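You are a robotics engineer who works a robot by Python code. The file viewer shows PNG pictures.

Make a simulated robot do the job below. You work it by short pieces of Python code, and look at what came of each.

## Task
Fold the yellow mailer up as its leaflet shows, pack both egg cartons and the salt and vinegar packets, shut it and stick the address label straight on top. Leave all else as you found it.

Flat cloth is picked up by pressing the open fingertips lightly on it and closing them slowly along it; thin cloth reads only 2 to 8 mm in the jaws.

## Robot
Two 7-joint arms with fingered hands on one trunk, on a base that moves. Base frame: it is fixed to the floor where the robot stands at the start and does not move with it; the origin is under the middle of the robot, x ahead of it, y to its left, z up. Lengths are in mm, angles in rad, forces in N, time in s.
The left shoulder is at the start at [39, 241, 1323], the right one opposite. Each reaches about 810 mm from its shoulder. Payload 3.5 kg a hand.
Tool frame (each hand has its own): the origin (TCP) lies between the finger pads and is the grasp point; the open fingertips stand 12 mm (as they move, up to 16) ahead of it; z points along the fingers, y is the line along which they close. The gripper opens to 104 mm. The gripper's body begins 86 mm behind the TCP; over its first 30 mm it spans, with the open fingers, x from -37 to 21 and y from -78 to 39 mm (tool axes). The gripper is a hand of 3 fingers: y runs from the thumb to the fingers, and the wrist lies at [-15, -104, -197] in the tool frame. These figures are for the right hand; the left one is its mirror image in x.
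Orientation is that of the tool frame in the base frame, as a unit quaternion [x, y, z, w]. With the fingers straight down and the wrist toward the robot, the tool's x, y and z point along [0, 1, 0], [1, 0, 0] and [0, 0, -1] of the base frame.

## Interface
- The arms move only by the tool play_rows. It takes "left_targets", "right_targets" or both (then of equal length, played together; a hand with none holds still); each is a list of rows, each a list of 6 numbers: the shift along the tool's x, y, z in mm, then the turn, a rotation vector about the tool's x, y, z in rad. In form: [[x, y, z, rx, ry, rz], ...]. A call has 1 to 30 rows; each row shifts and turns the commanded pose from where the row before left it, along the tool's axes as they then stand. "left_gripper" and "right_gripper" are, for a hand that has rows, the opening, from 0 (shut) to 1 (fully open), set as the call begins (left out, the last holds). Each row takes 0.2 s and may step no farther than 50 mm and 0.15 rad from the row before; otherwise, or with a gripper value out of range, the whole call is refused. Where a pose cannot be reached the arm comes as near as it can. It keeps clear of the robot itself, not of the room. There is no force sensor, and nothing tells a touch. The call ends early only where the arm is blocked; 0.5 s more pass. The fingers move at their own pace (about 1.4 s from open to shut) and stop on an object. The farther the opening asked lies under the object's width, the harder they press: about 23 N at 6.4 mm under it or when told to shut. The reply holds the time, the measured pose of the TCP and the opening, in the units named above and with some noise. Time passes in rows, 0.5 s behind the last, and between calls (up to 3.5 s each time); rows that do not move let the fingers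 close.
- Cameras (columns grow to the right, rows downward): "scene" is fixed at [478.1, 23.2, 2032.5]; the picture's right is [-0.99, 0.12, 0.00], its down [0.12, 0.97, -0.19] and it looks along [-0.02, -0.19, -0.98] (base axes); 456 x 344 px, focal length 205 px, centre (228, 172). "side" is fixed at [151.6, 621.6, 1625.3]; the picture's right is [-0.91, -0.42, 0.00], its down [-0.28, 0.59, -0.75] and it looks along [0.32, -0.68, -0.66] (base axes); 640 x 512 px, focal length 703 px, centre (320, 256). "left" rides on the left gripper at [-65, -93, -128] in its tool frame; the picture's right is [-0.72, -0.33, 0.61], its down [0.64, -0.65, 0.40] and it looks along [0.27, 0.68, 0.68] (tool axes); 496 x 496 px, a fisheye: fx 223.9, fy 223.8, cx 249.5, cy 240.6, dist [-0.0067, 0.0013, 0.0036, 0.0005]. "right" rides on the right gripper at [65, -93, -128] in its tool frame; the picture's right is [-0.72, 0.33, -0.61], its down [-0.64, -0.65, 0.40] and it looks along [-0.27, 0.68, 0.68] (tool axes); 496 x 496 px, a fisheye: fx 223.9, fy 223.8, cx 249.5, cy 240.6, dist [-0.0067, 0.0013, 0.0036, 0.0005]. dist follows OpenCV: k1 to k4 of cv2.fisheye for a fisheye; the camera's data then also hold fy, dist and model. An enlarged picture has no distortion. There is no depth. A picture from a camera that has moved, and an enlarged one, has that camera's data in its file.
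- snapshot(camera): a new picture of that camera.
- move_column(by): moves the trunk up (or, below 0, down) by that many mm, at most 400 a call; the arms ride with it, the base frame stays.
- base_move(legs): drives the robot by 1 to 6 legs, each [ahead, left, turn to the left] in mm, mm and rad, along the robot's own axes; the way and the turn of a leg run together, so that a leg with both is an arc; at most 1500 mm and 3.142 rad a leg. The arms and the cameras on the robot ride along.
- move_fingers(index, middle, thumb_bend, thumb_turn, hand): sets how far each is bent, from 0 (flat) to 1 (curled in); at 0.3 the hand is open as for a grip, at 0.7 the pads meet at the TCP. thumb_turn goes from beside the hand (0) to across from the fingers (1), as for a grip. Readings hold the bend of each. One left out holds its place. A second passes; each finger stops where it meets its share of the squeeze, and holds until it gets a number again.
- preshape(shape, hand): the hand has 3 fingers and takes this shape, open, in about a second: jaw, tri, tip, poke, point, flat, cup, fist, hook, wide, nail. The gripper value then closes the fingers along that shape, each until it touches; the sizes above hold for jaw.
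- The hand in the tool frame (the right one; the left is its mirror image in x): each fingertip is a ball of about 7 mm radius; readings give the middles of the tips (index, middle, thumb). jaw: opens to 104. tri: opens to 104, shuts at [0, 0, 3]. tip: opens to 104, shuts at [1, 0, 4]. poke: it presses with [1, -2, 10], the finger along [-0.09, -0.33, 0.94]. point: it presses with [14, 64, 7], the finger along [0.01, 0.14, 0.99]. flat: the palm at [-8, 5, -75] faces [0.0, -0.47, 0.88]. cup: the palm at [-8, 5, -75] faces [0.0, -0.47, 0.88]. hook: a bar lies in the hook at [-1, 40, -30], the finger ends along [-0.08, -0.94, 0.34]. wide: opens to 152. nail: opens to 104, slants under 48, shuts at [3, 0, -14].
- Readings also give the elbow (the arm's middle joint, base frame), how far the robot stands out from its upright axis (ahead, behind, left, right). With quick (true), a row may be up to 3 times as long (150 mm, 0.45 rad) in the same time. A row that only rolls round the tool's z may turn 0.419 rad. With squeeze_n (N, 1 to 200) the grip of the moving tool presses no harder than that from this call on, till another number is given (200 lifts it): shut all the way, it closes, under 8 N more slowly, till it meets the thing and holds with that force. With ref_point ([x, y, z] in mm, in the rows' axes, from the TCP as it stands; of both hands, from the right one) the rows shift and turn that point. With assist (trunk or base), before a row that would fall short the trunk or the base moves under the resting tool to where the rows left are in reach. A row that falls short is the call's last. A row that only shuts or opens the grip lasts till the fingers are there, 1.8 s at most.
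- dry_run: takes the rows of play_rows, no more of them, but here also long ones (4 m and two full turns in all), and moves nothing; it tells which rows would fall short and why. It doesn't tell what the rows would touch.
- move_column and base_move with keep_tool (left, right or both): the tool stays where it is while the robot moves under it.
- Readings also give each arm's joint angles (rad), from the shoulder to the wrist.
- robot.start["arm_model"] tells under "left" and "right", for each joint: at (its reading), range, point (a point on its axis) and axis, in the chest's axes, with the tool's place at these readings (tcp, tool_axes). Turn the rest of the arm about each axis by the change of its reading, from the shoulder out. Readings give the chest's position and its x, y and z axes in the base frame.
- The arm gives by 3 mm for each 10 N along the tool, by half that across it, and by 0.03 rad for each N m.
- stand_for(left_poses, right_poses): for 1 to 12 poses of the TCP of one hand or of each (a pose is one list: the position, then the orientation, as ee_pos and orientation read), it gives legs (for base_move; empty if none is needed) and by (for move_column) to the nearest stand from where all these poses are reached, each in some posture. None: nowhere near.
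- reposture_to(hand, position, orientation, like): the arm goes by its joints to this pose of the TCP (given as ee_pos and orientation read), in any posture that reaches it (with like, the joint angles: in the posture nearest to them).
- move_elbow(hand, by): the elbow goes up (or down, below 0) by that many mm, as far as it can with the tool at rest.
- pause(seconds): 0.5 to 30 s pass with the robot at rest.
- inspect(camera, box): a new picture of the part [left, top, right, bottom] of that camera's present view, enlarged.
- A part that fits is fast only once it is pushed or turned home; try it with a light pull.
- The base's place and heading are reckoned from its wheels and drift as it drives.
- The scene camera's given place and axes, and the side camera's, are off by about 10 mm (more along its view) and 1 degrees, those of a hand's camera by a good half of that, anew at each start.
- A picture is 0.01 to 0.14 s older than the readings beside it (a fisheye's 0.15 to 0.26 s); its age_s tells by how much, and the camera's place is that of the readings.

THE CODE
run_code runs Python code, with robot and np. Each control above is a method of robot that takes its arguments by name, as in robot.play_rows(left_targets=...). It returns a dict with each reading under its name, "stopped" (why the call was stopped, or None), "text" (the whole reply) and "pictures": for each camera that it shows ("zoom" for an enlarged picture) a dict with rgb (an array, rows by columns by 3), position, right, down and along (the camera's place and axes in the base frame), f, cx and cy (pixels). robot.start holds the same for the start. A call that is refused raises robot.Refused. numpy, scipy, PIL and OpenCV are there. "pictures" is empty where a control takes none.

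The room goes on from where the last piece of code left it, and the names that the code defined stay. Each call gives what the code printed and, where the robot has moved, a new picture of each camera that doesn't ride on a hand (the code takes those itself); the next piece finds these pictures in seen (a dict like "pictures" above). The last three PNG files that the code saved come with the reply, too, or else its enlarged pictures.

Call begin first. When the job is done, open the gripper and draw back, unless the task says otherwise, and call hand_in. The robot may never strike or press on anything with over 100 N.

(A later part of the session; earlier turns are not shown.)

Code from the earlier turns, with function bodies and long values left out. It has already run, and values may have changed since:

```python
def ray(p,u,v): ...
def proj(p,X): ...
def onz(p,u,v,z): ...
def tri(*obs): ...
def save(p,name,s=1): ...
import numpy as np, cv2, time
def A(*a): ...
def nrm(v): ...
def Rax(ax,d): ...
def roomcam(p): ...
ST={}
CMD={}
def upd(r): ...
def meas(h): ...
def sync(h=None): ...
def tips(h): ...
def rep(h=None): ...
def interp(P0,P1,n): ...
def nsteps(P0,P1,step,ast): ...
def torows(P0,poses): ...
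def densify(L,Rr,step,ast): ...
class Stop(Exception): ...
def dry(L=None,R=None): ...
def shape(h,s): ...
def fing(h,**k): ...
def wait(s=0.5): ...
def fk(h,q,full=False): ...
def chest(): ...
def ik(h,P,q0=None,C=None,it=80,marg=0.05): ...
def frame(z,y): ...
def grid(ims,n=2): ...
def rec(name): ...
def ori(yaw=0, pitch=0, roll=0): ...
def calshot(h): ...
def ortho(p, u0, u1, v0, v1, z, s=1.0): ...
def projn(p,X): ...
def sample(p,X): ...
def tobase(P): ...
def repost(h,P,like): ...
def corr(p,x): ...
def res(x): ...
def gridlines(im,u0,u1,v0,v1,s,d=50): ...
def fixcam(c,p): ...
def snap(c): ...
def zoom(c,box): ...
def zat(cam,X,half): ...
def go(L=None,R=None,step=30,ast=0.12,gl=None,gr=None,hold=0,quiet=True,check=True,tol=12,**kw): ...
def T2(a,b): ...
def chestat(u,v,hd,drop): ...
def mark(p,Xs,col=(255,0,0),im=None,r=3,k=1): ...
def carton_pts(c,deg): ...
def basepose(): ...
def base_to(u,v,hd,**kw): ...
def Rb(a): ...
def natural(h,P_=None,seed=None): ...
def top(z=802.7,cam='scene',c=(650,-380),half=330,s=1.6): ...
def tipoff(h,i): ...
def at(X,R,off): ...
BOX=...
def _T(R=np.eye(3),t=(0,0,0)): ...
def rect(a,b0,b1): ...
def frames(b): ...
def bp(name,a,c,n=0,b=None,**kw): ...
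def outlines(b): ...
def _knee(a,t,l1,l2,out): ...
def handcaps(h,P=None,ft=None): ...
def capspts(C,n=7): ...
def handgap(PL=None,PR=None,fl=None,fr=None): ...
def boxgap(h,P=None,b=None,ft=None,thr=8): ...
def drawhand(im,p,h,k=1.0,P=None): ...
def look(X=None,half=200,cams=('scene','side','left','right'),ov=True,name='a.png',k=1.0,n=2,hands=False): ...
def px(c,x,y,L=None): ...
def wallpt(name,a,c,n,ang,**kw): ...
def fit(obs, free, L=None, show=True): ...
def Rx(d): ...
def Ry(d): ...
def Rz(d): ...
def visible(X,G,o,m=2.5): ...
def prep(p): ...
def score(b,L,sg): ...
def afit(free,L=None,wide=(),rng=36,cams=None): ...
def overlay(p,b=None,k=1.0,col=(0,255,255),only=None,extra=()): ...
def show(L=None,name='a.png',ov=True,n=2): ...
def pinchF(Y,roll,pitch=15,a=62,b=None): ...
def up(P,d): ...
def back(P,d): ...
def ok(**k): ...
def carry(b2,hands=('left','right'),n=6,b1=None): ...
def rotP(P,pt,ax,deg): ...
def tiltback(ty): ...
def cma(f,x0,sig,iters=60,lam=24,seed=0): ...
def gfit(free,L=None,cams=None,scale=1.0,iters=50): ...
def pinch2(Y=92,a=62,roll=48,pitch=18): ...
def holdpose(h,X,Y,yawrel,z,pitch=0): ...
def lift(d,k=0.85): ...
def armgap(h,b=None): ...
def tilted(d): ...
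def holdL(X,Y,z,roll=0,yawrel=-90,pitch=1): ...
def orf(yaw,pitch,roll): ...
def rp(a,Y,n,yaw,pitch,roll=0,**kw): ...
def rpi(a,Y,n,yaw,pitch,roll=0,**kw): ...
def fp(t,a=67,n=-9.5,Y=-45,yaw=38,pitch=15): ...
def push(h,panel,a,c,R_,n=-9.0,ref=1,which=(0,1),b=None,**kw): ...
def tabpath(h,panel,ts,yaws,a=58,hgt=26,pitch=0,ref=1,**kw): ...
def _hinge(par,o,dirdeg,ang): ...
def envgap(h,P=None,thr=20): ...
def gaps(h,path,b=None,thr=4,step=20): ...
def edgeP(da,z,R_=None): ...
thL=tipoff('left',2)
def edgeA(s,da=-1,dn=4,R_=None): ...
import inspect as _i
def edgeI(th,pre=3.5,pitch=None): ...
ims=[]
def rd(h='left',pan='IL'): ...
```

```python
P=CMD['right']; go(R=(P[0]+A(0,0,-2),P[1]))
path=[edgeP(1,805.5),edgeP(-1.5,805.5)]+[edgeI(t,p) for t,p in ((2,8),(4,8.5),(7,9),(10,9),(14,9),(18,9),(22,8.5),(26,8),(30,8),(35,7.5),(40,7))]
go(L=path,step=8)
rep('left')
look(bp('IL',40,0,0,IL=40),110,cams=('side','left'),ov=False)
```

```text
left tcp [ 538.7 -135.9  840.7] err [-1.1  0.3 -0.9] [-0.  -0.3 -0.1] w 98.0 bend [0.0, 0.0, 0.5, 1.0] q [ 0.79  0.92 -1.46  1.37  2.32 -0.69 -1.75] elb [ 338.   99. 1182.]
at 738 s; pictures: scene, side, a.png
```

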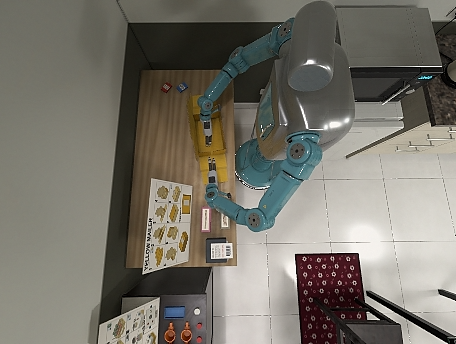

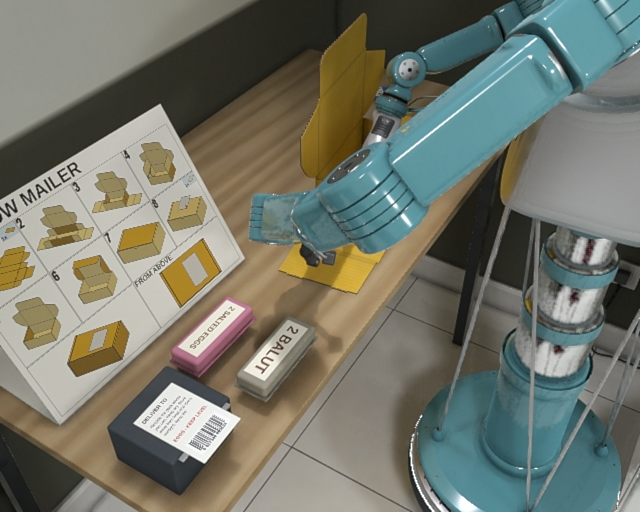

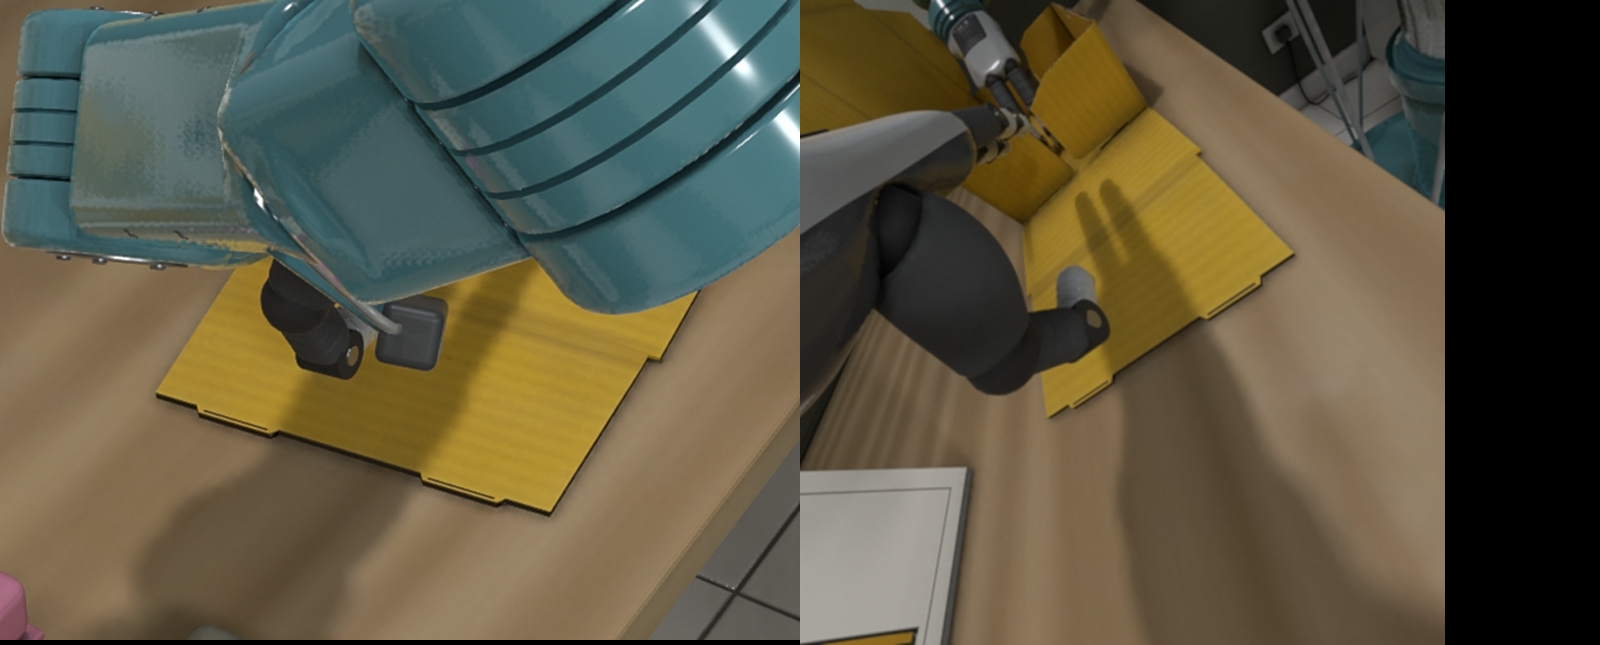

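```python
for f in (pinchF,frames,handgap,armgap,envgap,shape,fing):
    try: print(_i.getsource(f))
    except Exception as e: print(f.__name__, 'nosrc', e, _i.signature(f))
go(L=[edgeP(25,860)],step=20)
look(bp('IL',0,0,0),160); gfit('u v yaw')
print(bp('IL',80,40,0),bp('IL',80,-40,0), bp('IR',80,40,0))
for Y,roll in ((-20,38),(-40,38),(-68,38)):
    P=pinchF(Y,roll,6,66); print(Y,P[0].round(0),ok(R=P),boxgap('right',P))
print(bp('floor',-79,0,0,ty=10),bp('floor',79,0,0,ty=10))
```

```text
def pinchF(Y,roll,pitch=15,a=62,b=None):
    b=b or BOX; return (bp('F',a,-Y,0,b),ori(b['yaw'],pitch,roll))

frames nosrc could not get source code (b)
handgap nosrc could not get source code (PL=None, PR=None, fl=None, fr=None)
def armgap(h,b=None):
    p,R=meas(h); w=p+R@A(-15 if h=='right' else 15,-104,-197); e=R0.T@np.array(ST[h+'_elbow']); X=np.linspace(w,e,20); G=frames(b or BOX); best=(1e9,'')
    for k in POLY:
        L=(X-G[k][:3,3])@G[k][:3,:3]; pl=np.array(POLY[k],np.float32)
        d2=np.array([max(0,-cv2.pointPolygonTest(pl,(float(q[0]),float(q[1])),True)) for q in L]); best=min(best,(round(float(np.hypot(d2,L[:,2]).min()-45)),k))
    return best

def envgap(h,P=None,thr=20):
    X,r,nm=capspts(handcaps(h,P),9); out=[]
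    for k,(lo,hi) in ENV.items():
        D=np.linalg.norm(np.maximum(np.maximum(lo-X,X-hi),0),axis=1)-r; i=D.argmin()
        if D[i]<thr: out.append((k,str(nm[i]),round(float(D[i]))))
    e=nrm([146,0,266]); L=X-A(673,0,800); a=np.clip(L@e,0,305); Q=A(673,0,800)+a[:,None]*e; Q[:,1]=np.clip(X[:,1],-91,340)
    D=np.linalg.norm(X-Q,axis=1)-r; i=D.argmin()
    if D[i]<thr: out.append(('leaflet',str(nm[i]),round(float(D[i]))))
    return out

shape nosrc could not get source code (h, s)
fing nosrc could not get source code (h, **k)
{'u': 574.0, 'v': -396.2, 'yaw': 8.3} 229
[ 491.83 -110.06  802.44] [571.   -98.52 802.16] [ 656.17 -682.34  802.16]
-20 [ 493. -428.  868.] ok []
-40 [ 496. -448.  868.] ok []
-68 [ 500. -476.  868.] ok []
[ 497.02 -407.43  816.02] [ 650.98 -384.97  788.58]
at 745 s; pictures: scene, side, a.png
```

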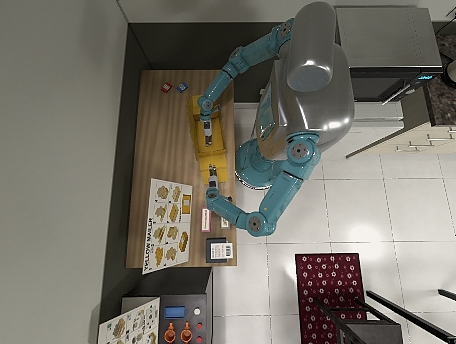

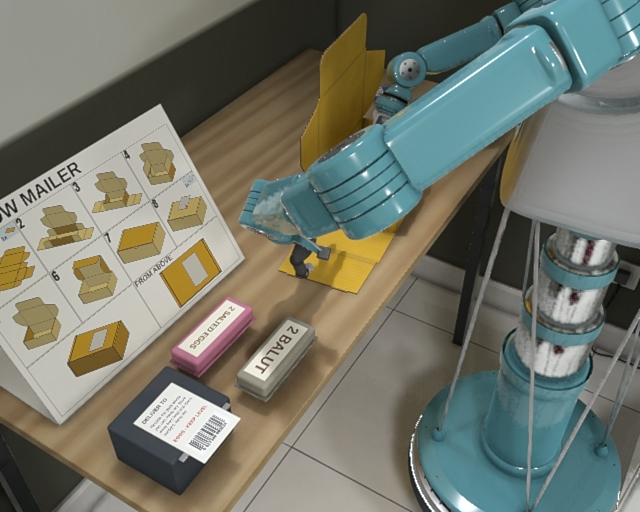

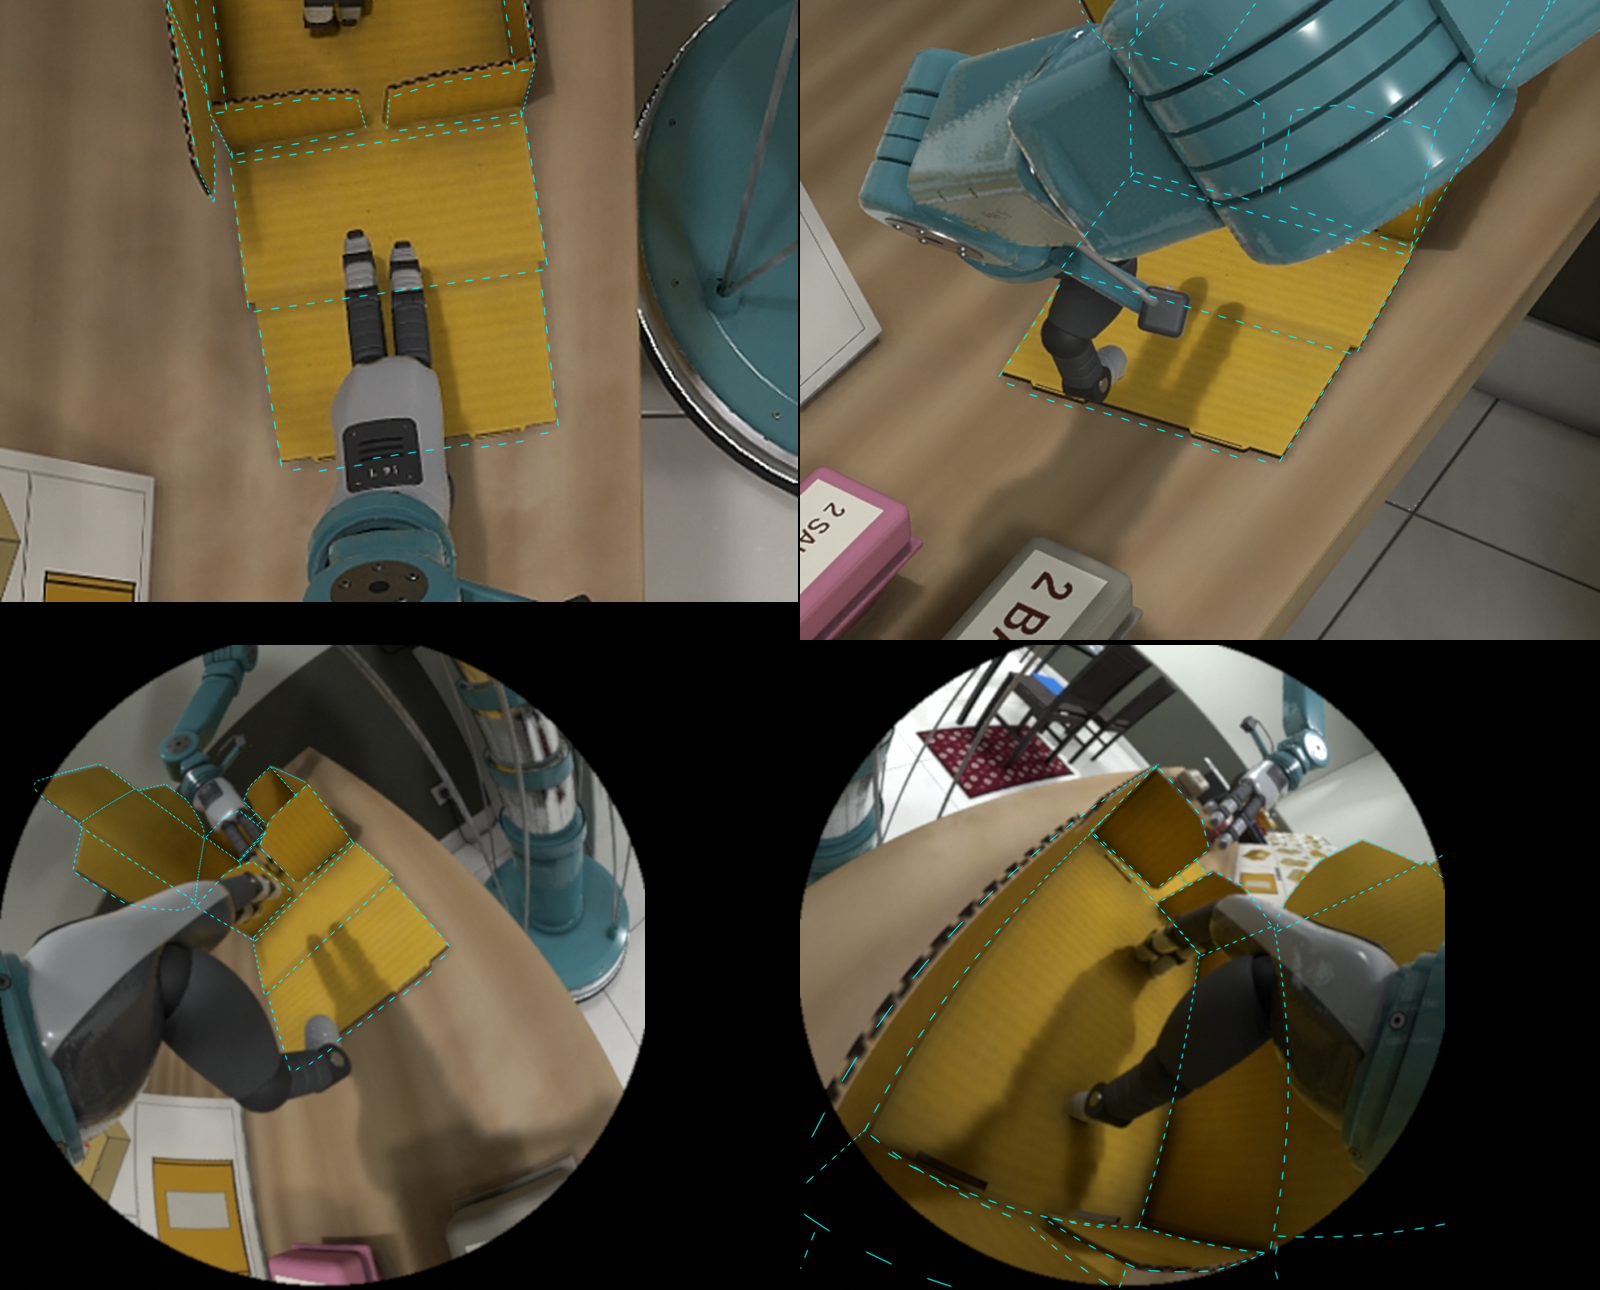

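```python
go(L=up(edgeP(60,860),70),step=25)
P=CMD['right']; go(R=up(P,30),step=15)
go(R=up(P,125),step=25,gr=0.4)
shape('left','flat')
pre,fin=pinch2(Y=30,a=66,roll=38,pitch=6)
print(gaps('right',pre['R']+[fin['R']]), ok(R=pre['R']+[fin['R']]))
print(ST['left_fingertips'])
def tiltB(t,b=None):
    b=dict(b or BOX); p0=bp('floor',80.4,0,-1.35,b); b2=dict(b,ty=t); p1=bp('floor',80.4,0,-1.35,b2); d=p0-p1
    b2['u']+=d[0];b2['v']+=d[1];b2['z']+=d[2]; return b2
BT=tiltB(17); print(BT)
for pit in (0,5,10):
    R_=ori(BOX['yaw']-90,pit); X=bp('IL',80-22,46,0,BT); X[2]=809.5
    P=at(X,R_,tipoff('left',1)); print(pit,P[0].round(0),ok(L=P),boxgap('left',P,BT),envgap('left',P))
```

```text
{} ok
[[-11.3, 97.1, -25.1], [11.6, 105.8, -19.1], [-46.1, 51.8, -46.0]]
{'u': np.float64(577.8617205917808), 'v': np.float64(-395.63663589154027), 'yaw': 8.3, 'z': np.float64(825.4670563311361), 'tx': 0, 'ty': 17, 'F': 84.9, 'B': 89.6, 'FL': 89.0, 'FR': 85.2, 'BL': 92.0, 'BR': 87.8, 'SL': 0, 'SR': 0, 'PL': 0, 'PR': 0, 'IL': 0, 'IR': 0, 'LID': 1.4, 'T': 2.0, 'DL': 2.0, 'DR': 15.3}
0 [468. -29. 790.] ok [('IL', 'middle2', -8), ('table', 'middle2', 2)] []
5 [468. -31. 781.] ok [('IL', 'middle2', -8), ('table', 'middle2', 2)] [('balut', 'thenar', 8)]
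10 [469. -34. 772.] ok [('IL', 'middle2', -5), ('table', 'middle2', 2)] [('balut', 'thenar', -4)]
at 752 s; pictures: scene, side
```

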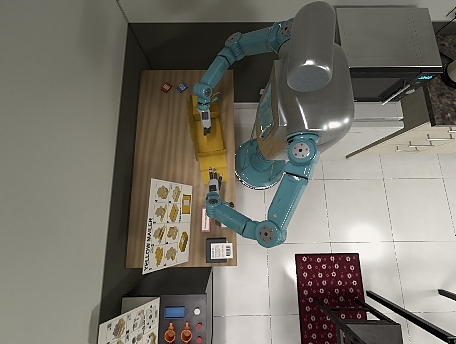

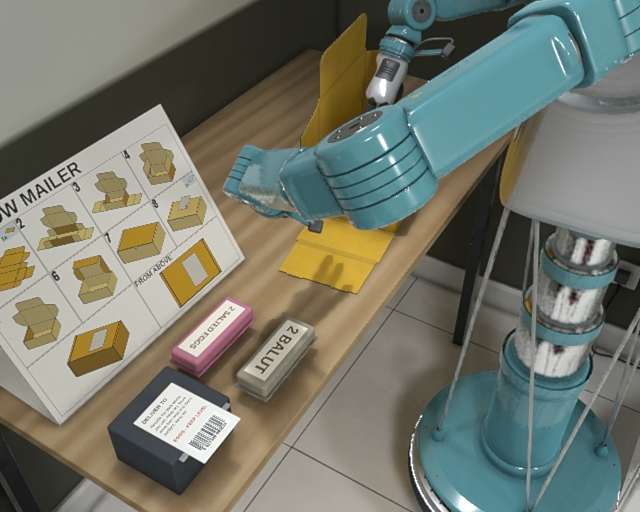

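```python
BT=tiltB(18)
Rf=ori(BOX['yaw']-90,2)
def underP(ins,c=50,z=809.5,b=None):
    X=bp('IL',80-ins,c,0,b or BT); X[2]=z; return at(X,Rf,tipoff('left',1))
for ins in (-20,8,12,16):
    P=underP(ins); print(ins,boxgap('left',P,BT),envgap('left',P))
go(R=pre['R'],step=25); go(R=fin['R'],step=10)
go(R=CMD['right'],gr=0,squeeze_n=14,hold=8); rep('right')
print(gaps('left',[up(underP(-18),40),underP(-18)]))
look(None,200)
```

```text
-20 [('table', 'middle2', 2)] [('balut', 'thenar', -2)]
8 [('IL', 'middle2', 3), ('table', 'middle2', 2)] [('balut', 'thenar', 8)]
12 [('IL', 'middle2', 0), ('table', 'middle2', 2)] [('balut', 'thenar', 10)]
16 [('IL', 'middle2', -3), ('table', 'middle2', 2)] [('balut', 'thenar', 13)]
right tcp [ 496.5 -438.6  868.1] err [ 1.9 -0.5 -0.2] [-0.3 -0.5 -0.2] w 0.7 bend [0.71, 0.71, 0.67, 1.0] q [-0.1   0.59 -0.64  1.9   0.45 -0.44  0.73] elb [ 187. -758. 1074.]
{('balut', 'thenar'): 0, ('table', 'middle2'): 2}
at 761 s; pictures: scene, side, a.png
```

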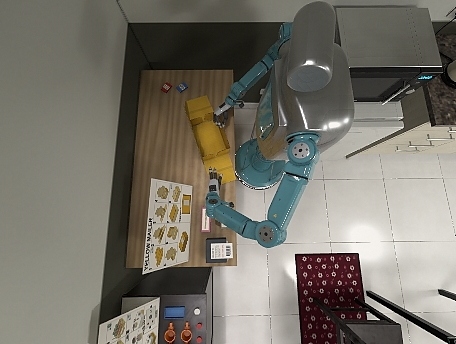

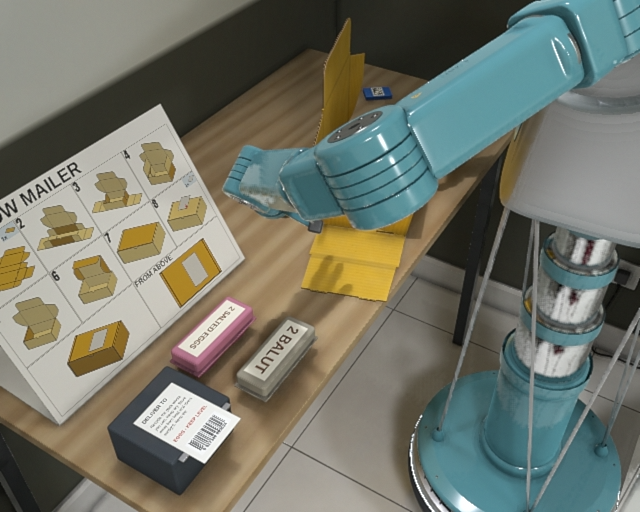

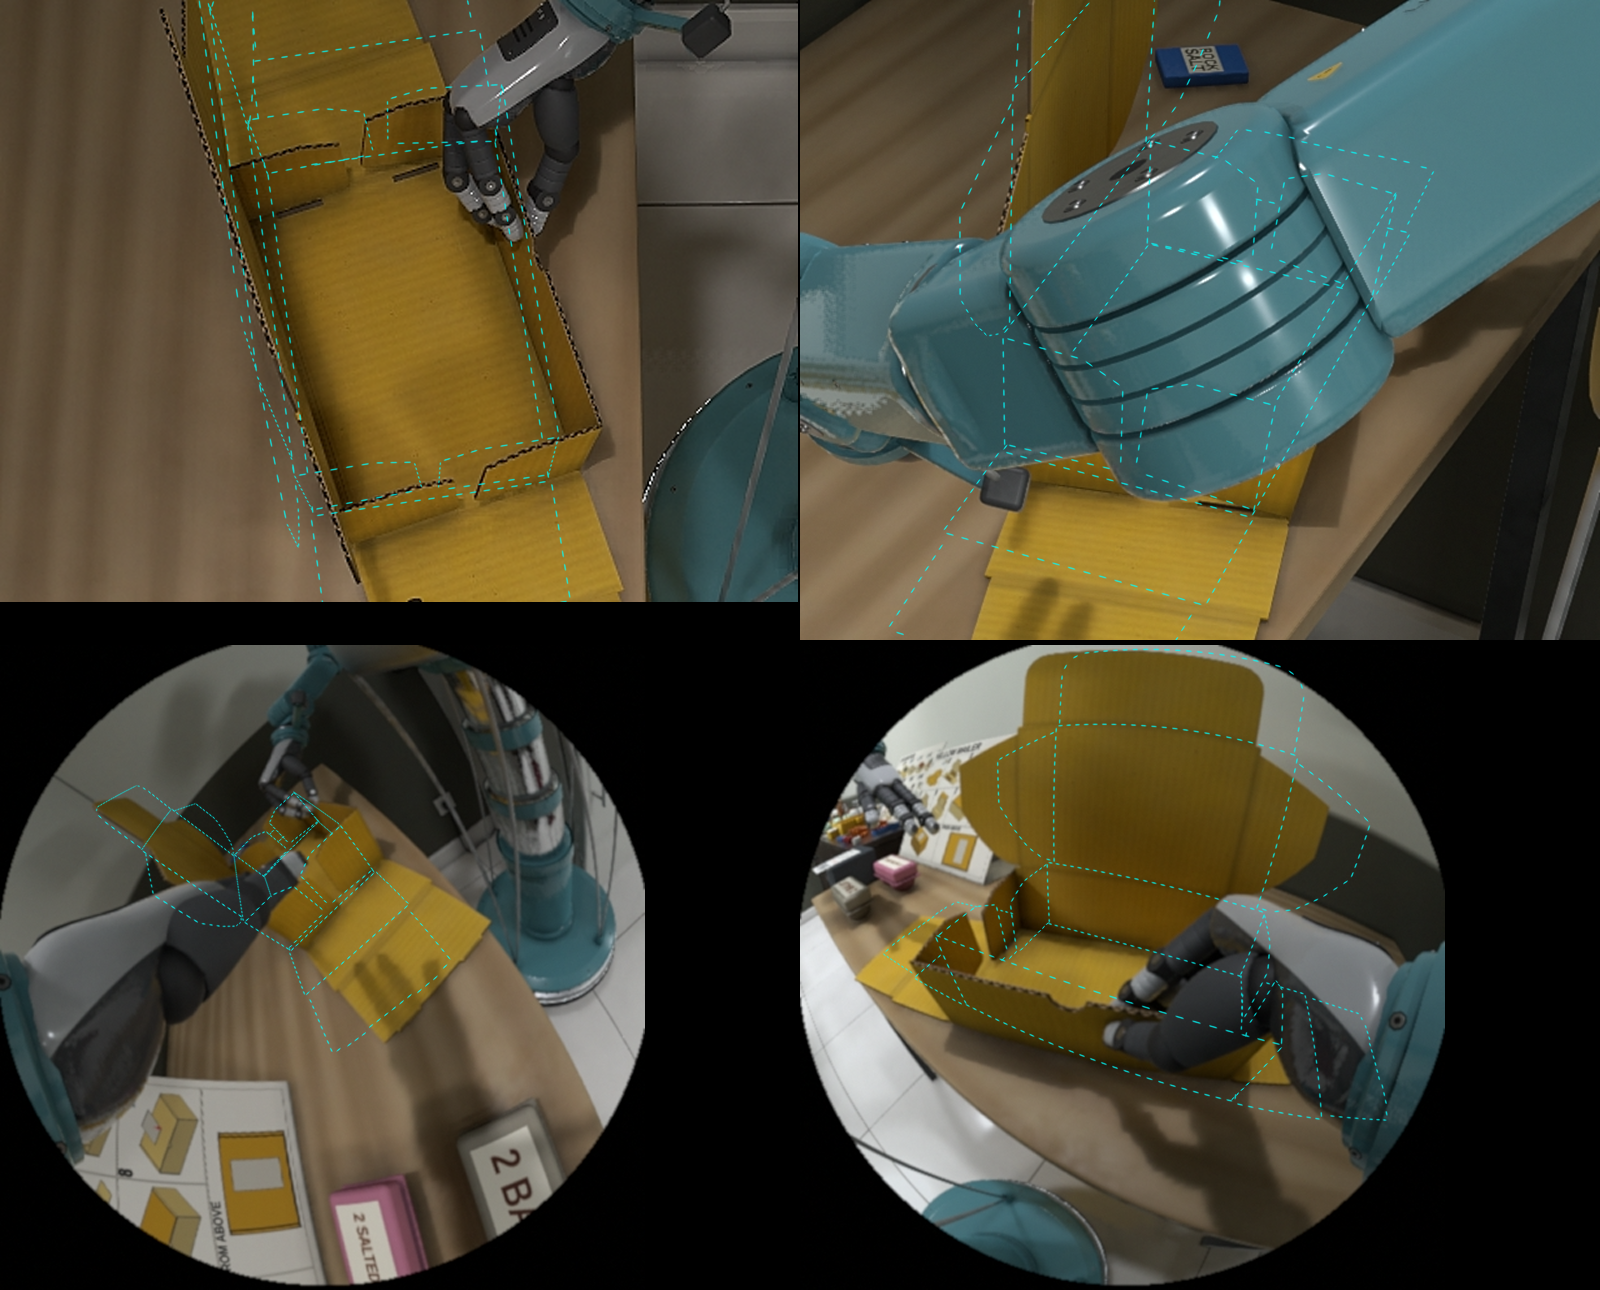

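```python
BOX.update(yaw=20,u=560,v=-381)
gfit('u v yaw',scale=8); gfit('u v yaw F B FL FR BL BR LID',scale=3); gfit('u v yaw F B FL FR BL BR LID DL DR T'); show()
print(bp('IL',80,78,0),bp('SL',83,80,0))
BT=tiltB(18)
for pit in (0,4,8):
  Rf=ori(BOX['yaw']-90,pit)
  for ins in (-18,12,18):
    P=underP(ins); print(pit,ins,ok(L=P),boxgap('left',P,BT),envgap('left',P))
```

```text
{'u': 570.6, 'v': -379.4, 'yaw': 18.2} 341
{'u': 570.4, 'v': -380.5, 'yaw': 18.6, 'F': 80.9, 'B': 90.0, 'FL': 91.2, 'FR': 67.9, 'BL': 87.9, 'BR': 85.0, 'LID': 0.1} 392
{'u': 570.1, 'v': -380.7, 'yaw': 18.4, 'F': 80.8, 'B': 90.1, 'FL': 90.6, 'FR': 69.0, 'BL': 88.9, 'BR': 85.2, 'LID': 0.1, 'DL': 1.7, 'DR': 14.7, 'T': 1.1} 396
[ 402.97 -125.4   802.57] [ 428.69 -209.06  802.58]
0 -18 ok [('table', 'middle2', 2)] []
0 12 ok [('IL', 'middle2', -1), ('table', 'middle2', 2)] []
0 18 ok [('IL', 'middle2', -6), ('table', 'middle2', 2)] []
4 -18 ok [('table', 'middle2', 2)] []
4 12 ok [('IL', 'middle2', 1), ('table', 'middle2', 2)] []
4 18 ok [('IL', 'middle2', -3), ('table', 'middle2', 2)] []
8 -18 ok [('table', 'middle2', 2)] []
8 12 ok [('IL', 'middle2', 3), ('table', 'middle2', 2)] []
8 18 ok [('IL', 'middle2', -1), ('table', 'middle2', 2)] []
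at 761 s; pictures: scene, side, a.png
```

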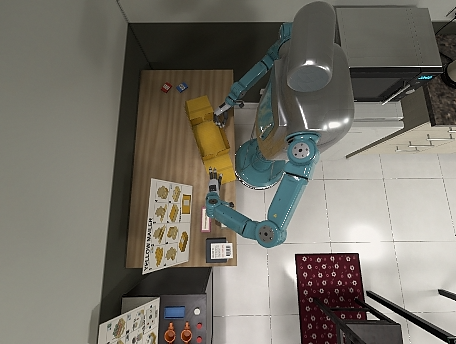

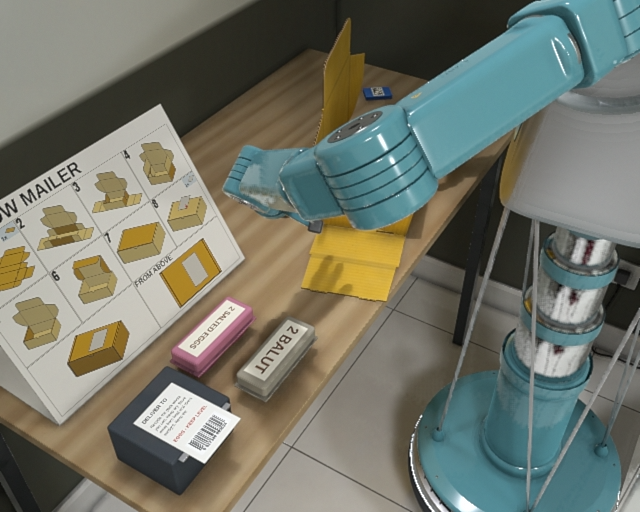

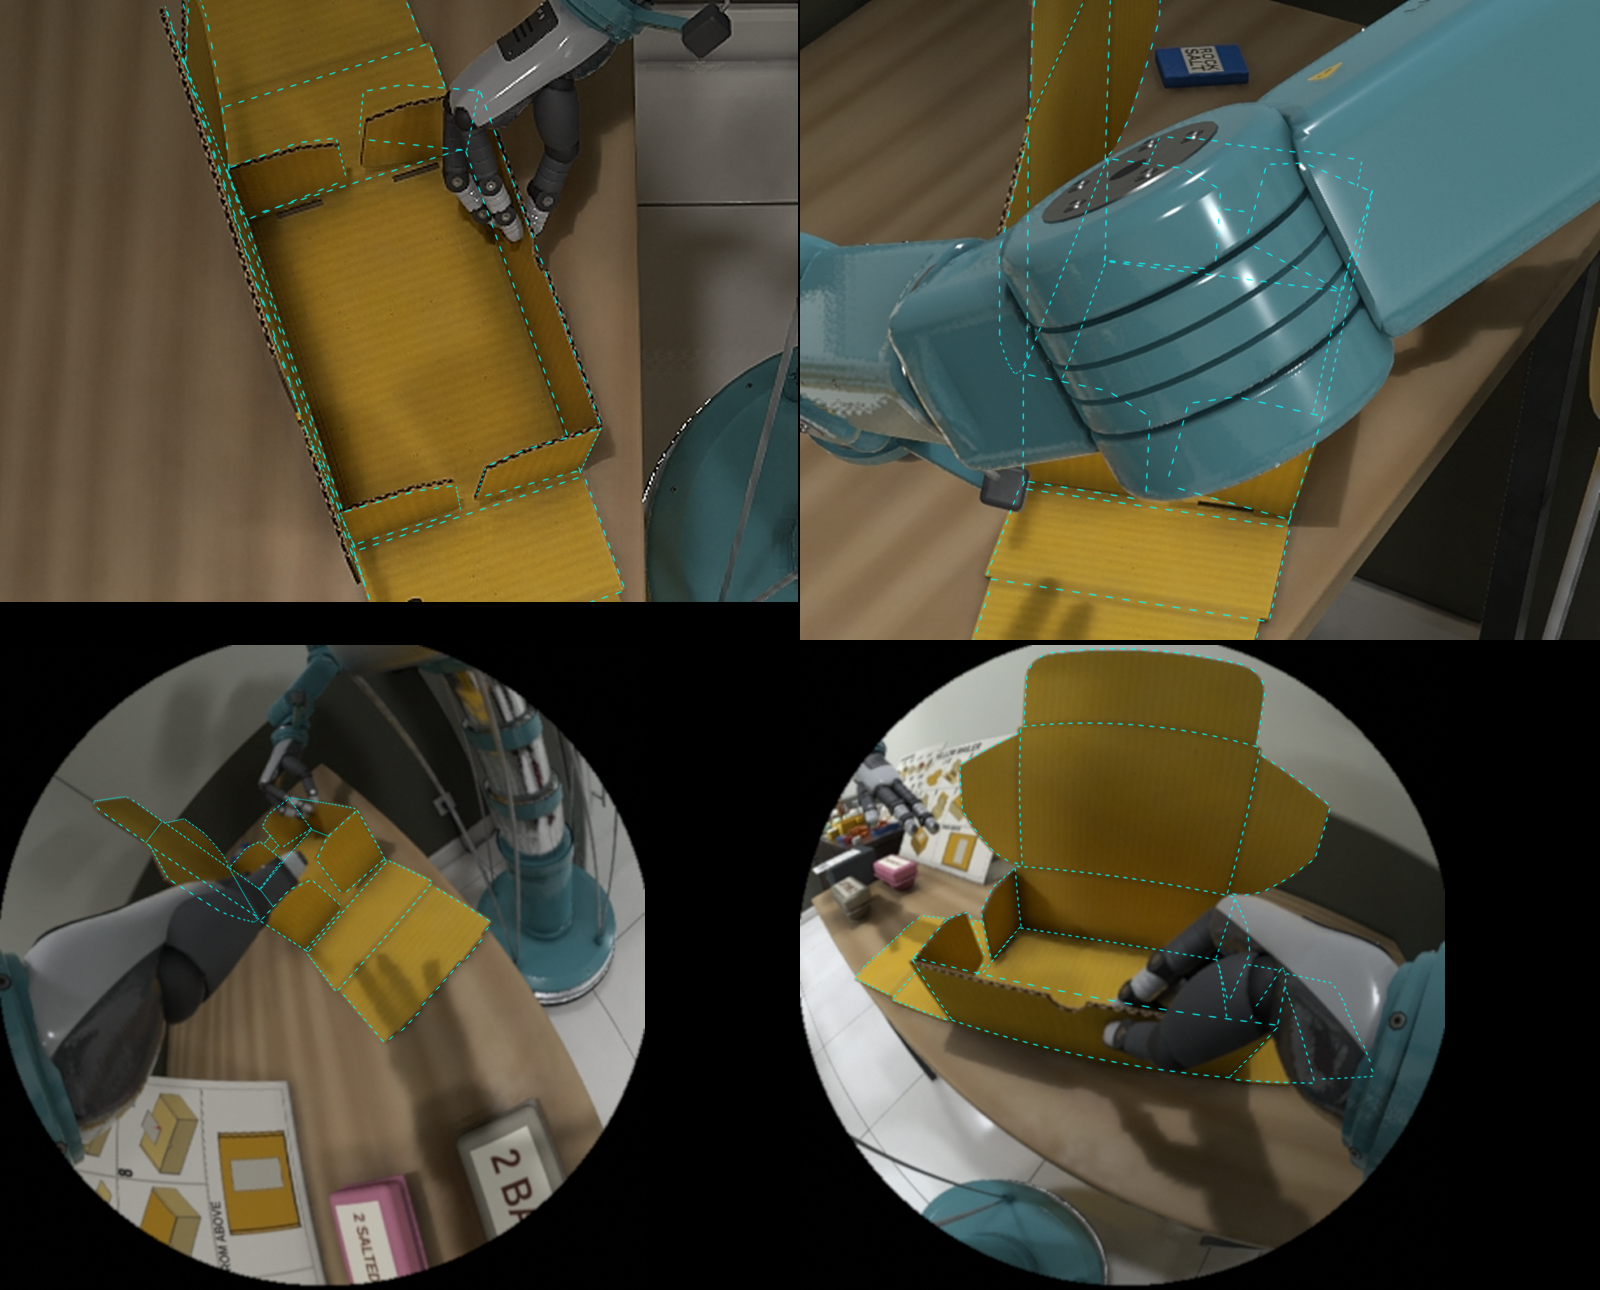

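```python
BOX.update(FR=86)
BFLAT=dict(BOX); BT=tiltB(18)
Rf=ori(BOX['yaw']-90,8)
pth=[up(underP(-35),70),up(underP(-35),5)]
print(gaps('left',pth))
go(L=pth,step=25)
PRflat=CMD['right']
go(**carry(BT,hands=('right',)),step=8,ast=0.04)
BOX.update(BT)
look(None,220); gfit('u v yaw z tx ty F B',scale=5); gfit('u v yaw z tx ty F B LID SL SR'); show()
```

```text
{}
{'u': 571.0, 'v': -382.4, 'yaw': 16.0, 'z': 826.3, 'tx': 0.6, 'ty': 18.6, 'F': 83.5, 'B': 87.3} 624
{'u': 570.8, 'v': -382.2, 'yaw': 16.0, 'z': 826.6, 'tx': 0.4, 'ty': 18.7, 'F': 83.0, 'B': 87.3, 'LID': 0.3, 'SL': 0.1, 'SR': 0.2} 626
at 766 s; pictures: scene, side, a.png
```

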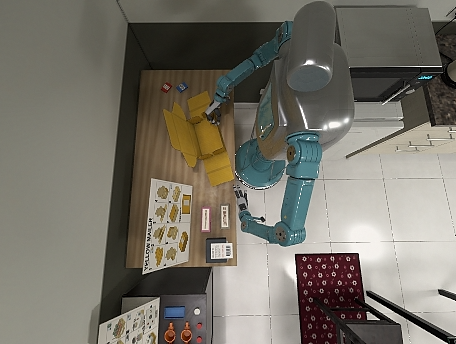

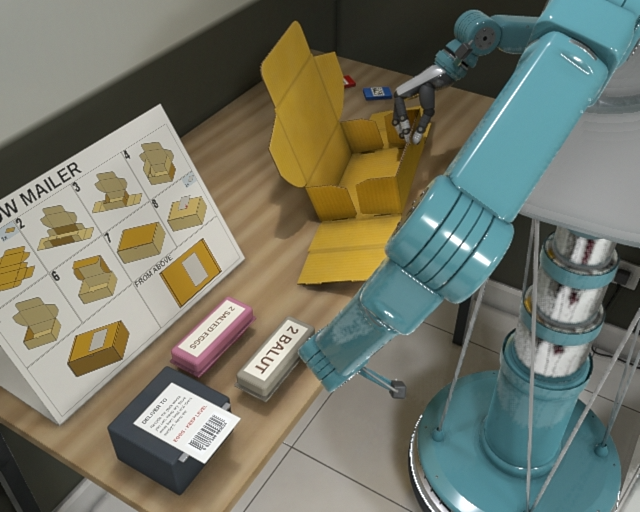

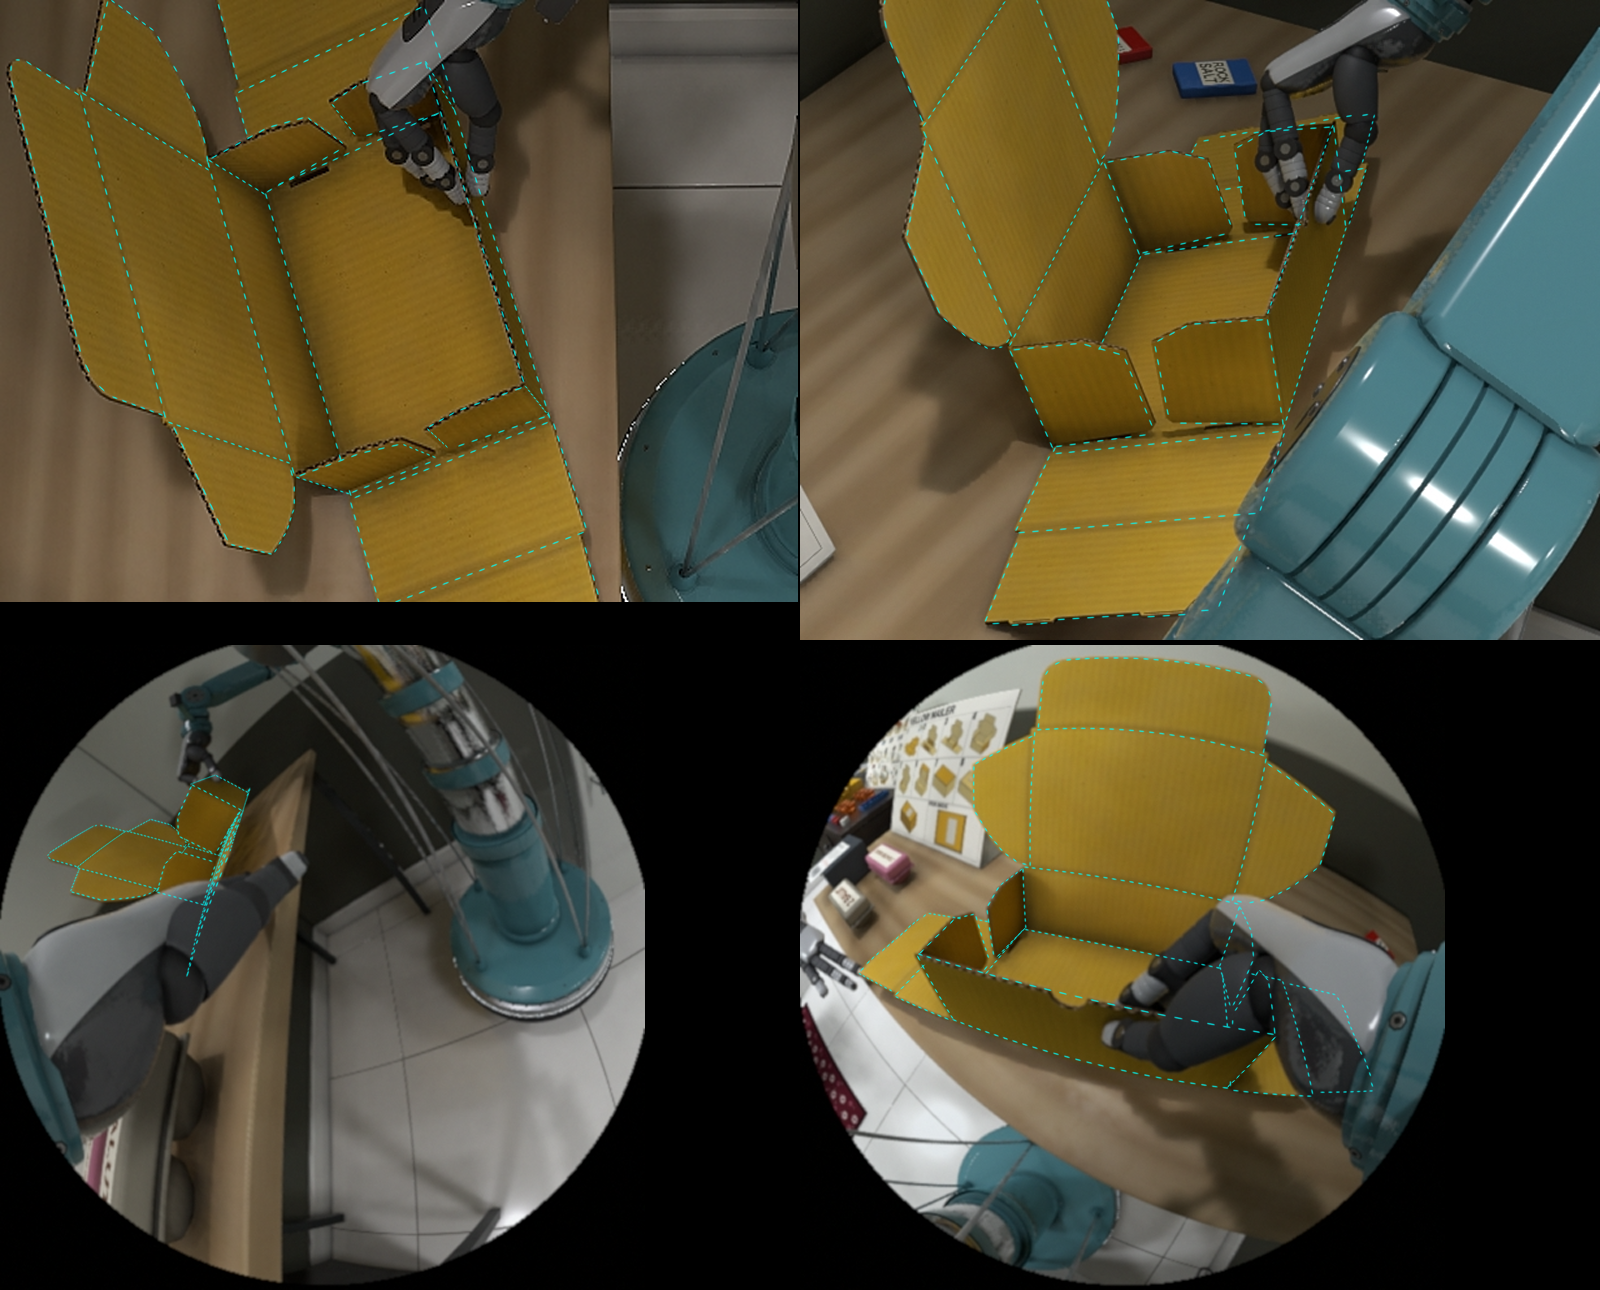

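```python
BT=dict(BOX)
Rf=ori(BOX['yaw']-90,8)
pth=[underP(-25,46),underP(15,46)]
print(gaps('left',pth))
go(L=pth,step=10)
print(tips('left').round(1))
# flat box it will come to
p0=bp('floor',80.4,0,-1.35,BT); B0=dict(BT,ty=0.2,tx=0,z=802.3); d=p0-bp('floor',80.4,0,-1.35,B0); B0['u']+=d[0];B0['v']+=d[1]
print(B0)
def sideP(s,a=62,c=40,pit=8,b=None,n=-9.5,**kw):
    b=b or BOX; return push('left','IL',a,c,ori(b['yaw']-90,pit),n=n,b=b,SL=s,**kw)
for s in (12,20,30,40,50): 
    P=sideP(s,b=B0); print(s,(P[0]+P[1]@tipoff('left',1)).round(0),boxgap('left',P,dict(B0,SL=s)))
look(bp('IL',60,30,0),110,cams=('side','left','right','scene'),ov=False)
```

```text
{('table', 'middle2'): 2, ('IL', 'middle2'): 2}
[[ 426.9 -121.7  813.3]
 [ 451.5 -124.5  808.5]
 [ 385.9  -89.1  829.4]]
{'u': np.float64(566.2569994247855), 'v': np.float64(-383.30618738270283), 'yaw': 16.0, 'z': 802.3, 'tx': 0, 'ty': 0.2, 'F': 83.0, 'B': 87.3, 'FL': 90.6, 'FR': 86, 'BL': 88.9, 'BR': 85.2, 'SL': 0.1, 'SR': 0.2, 'PL': 0, 'PR': 0, 'IL': 0, 'IR': 0, 'LID': 0.3, 'T': 1.1, 'DL': 1.7, 'DR': 14.7}
12 [ 452. -129.  822.] [('IL', 'middle2', -8)]
20 [ 453. -133.  845.] [('IL', 'middle2', -7)]
30 [ 456. -143.  870.] [('IL', 'middle2', -5)]
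40 [ 460. -156.  893.] [('IL', 'middle2', -1)]
50 [ 465. -173.  913.] [('IL', 'middle2', 0)]
at 768 s; pictures: scene, side, a.png
```

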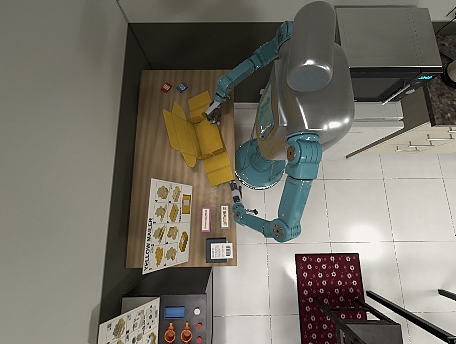

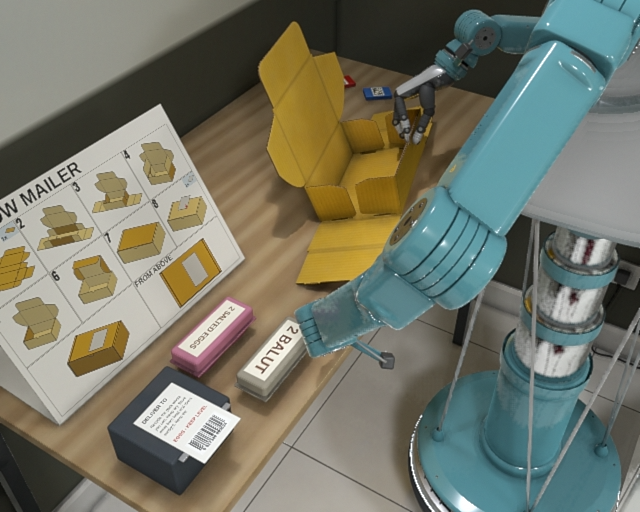

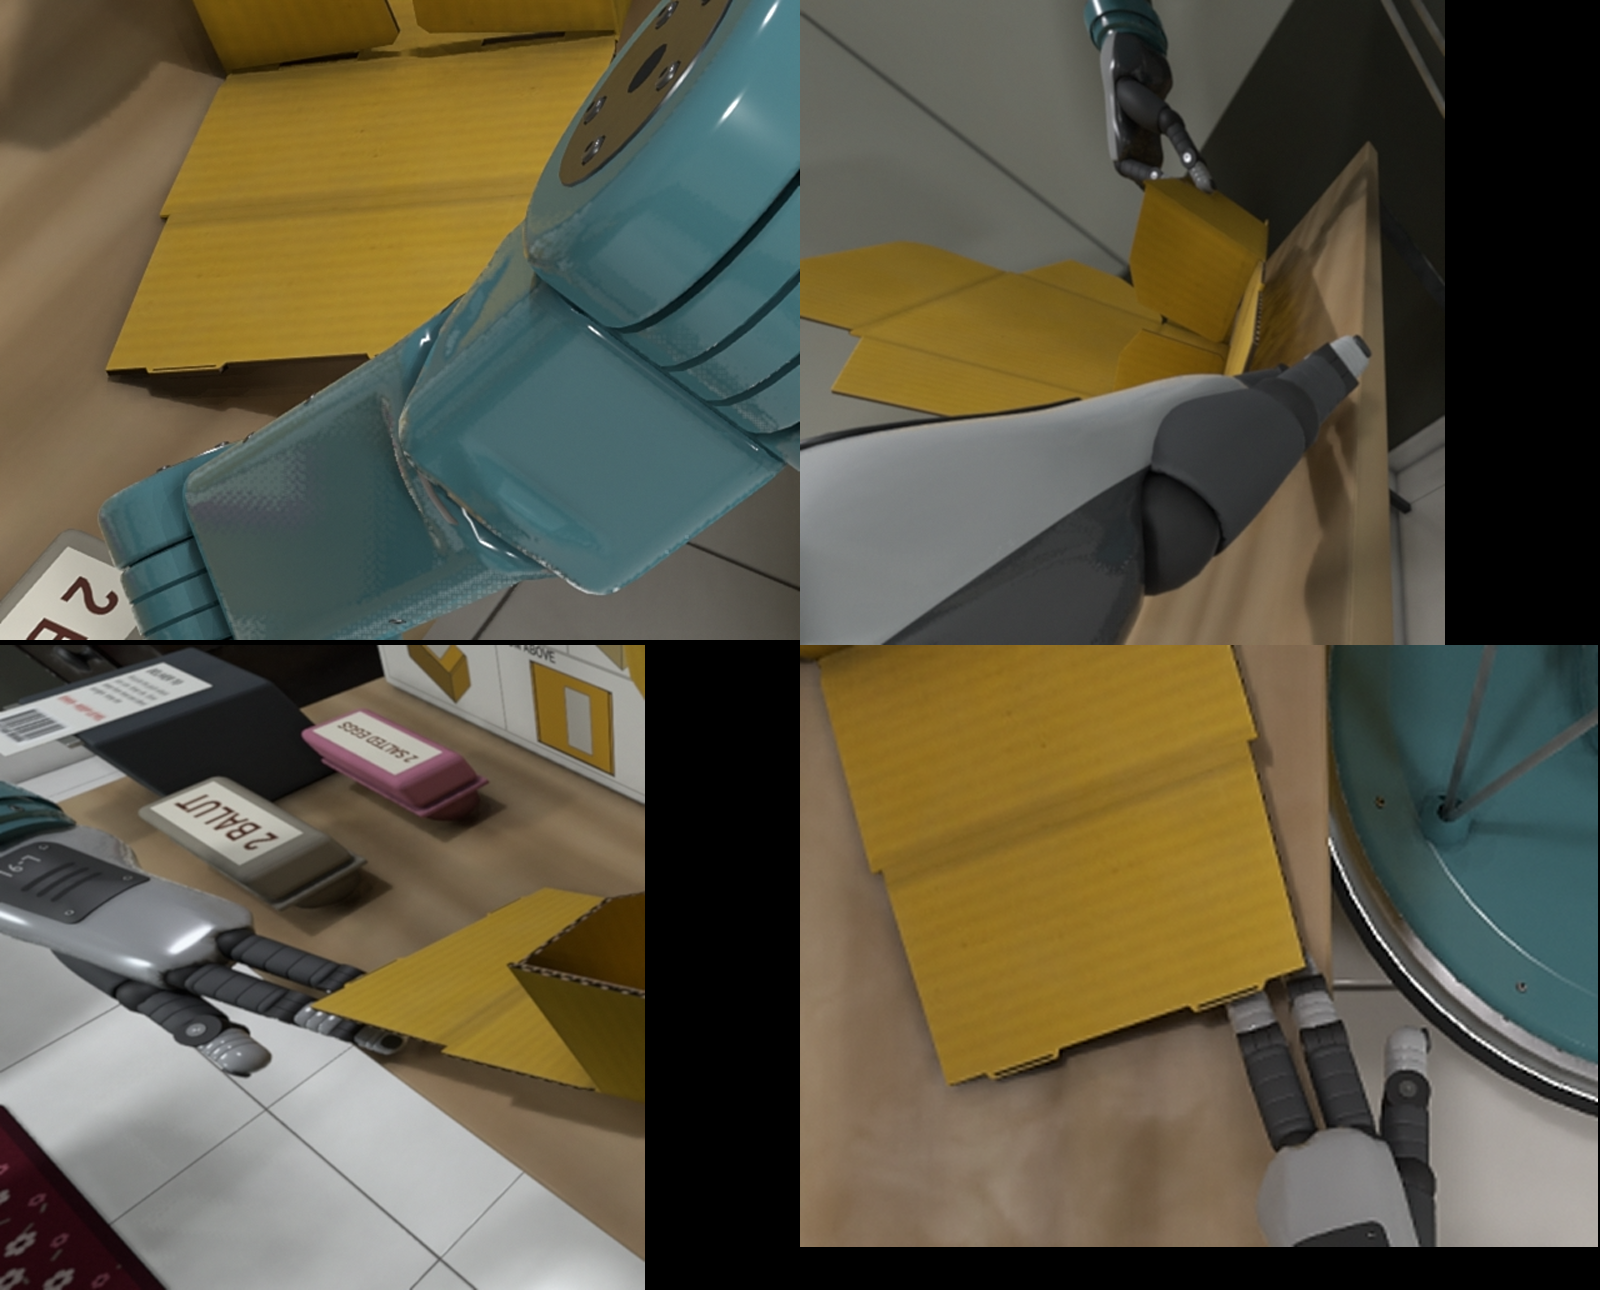

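```python
P0=CMD['left']; inw=Rz(16)@A(0,-1,0)
c=carry(B0,hands=('right',),b1=BT)['R']
c[-1]=(c[-1][0]+A(0,0,-1),c[-1][1])
go(L=[(P0[0]+inw*6*(i+1)/6+A(0,0,0.5*(i+1)),P0[1]) for i in range(6)],R=c,step=8,ast=0.04)
BOX.update(B0); BOX['SL']=13
P1=CMD['left']; e=lambda s:bp('IL',80,46,-1.4,SL=s)
pth=[(P1[0]+e(s)-e(13),P1[1]) for s in (17,21,25,30,35)]
for P in pth: print((P[0]+P[1]@tipoff('left',1)).round(0))
go(L=pth,step=10)
BOX['SL']=35
look(None,260); gfit('u v yaw z tx ty F SL PL',scale=6); gfit('u v yaw z tx ty F B SL PL'); show()
```

```text
[ 454. -134.  825.]
[ 455. -138.  836.]
[ 456. -142.  847.]
[ 458. -148.  860.]
[ 460. -156.  873.]
{'u': 570.0, 'v': -387.1, 'yaw': 13.5, 'z': 802.2, 'tx': 0.7, 'ty': 0.4, 'F': 82.2, 'SL': 24.4, 'PL': -18.2} 434
{'u': 570.2, 'v': -387.5, 'yaw': 13.5, 'z': 801.8, 'tx': 0.7, 'ty': -0.5, 'F': 83.1, 'B': 86.3, 'SL': 24.8, 'PL': -18.2} 439
at 774 s; pictures: scene, side, a.png
```

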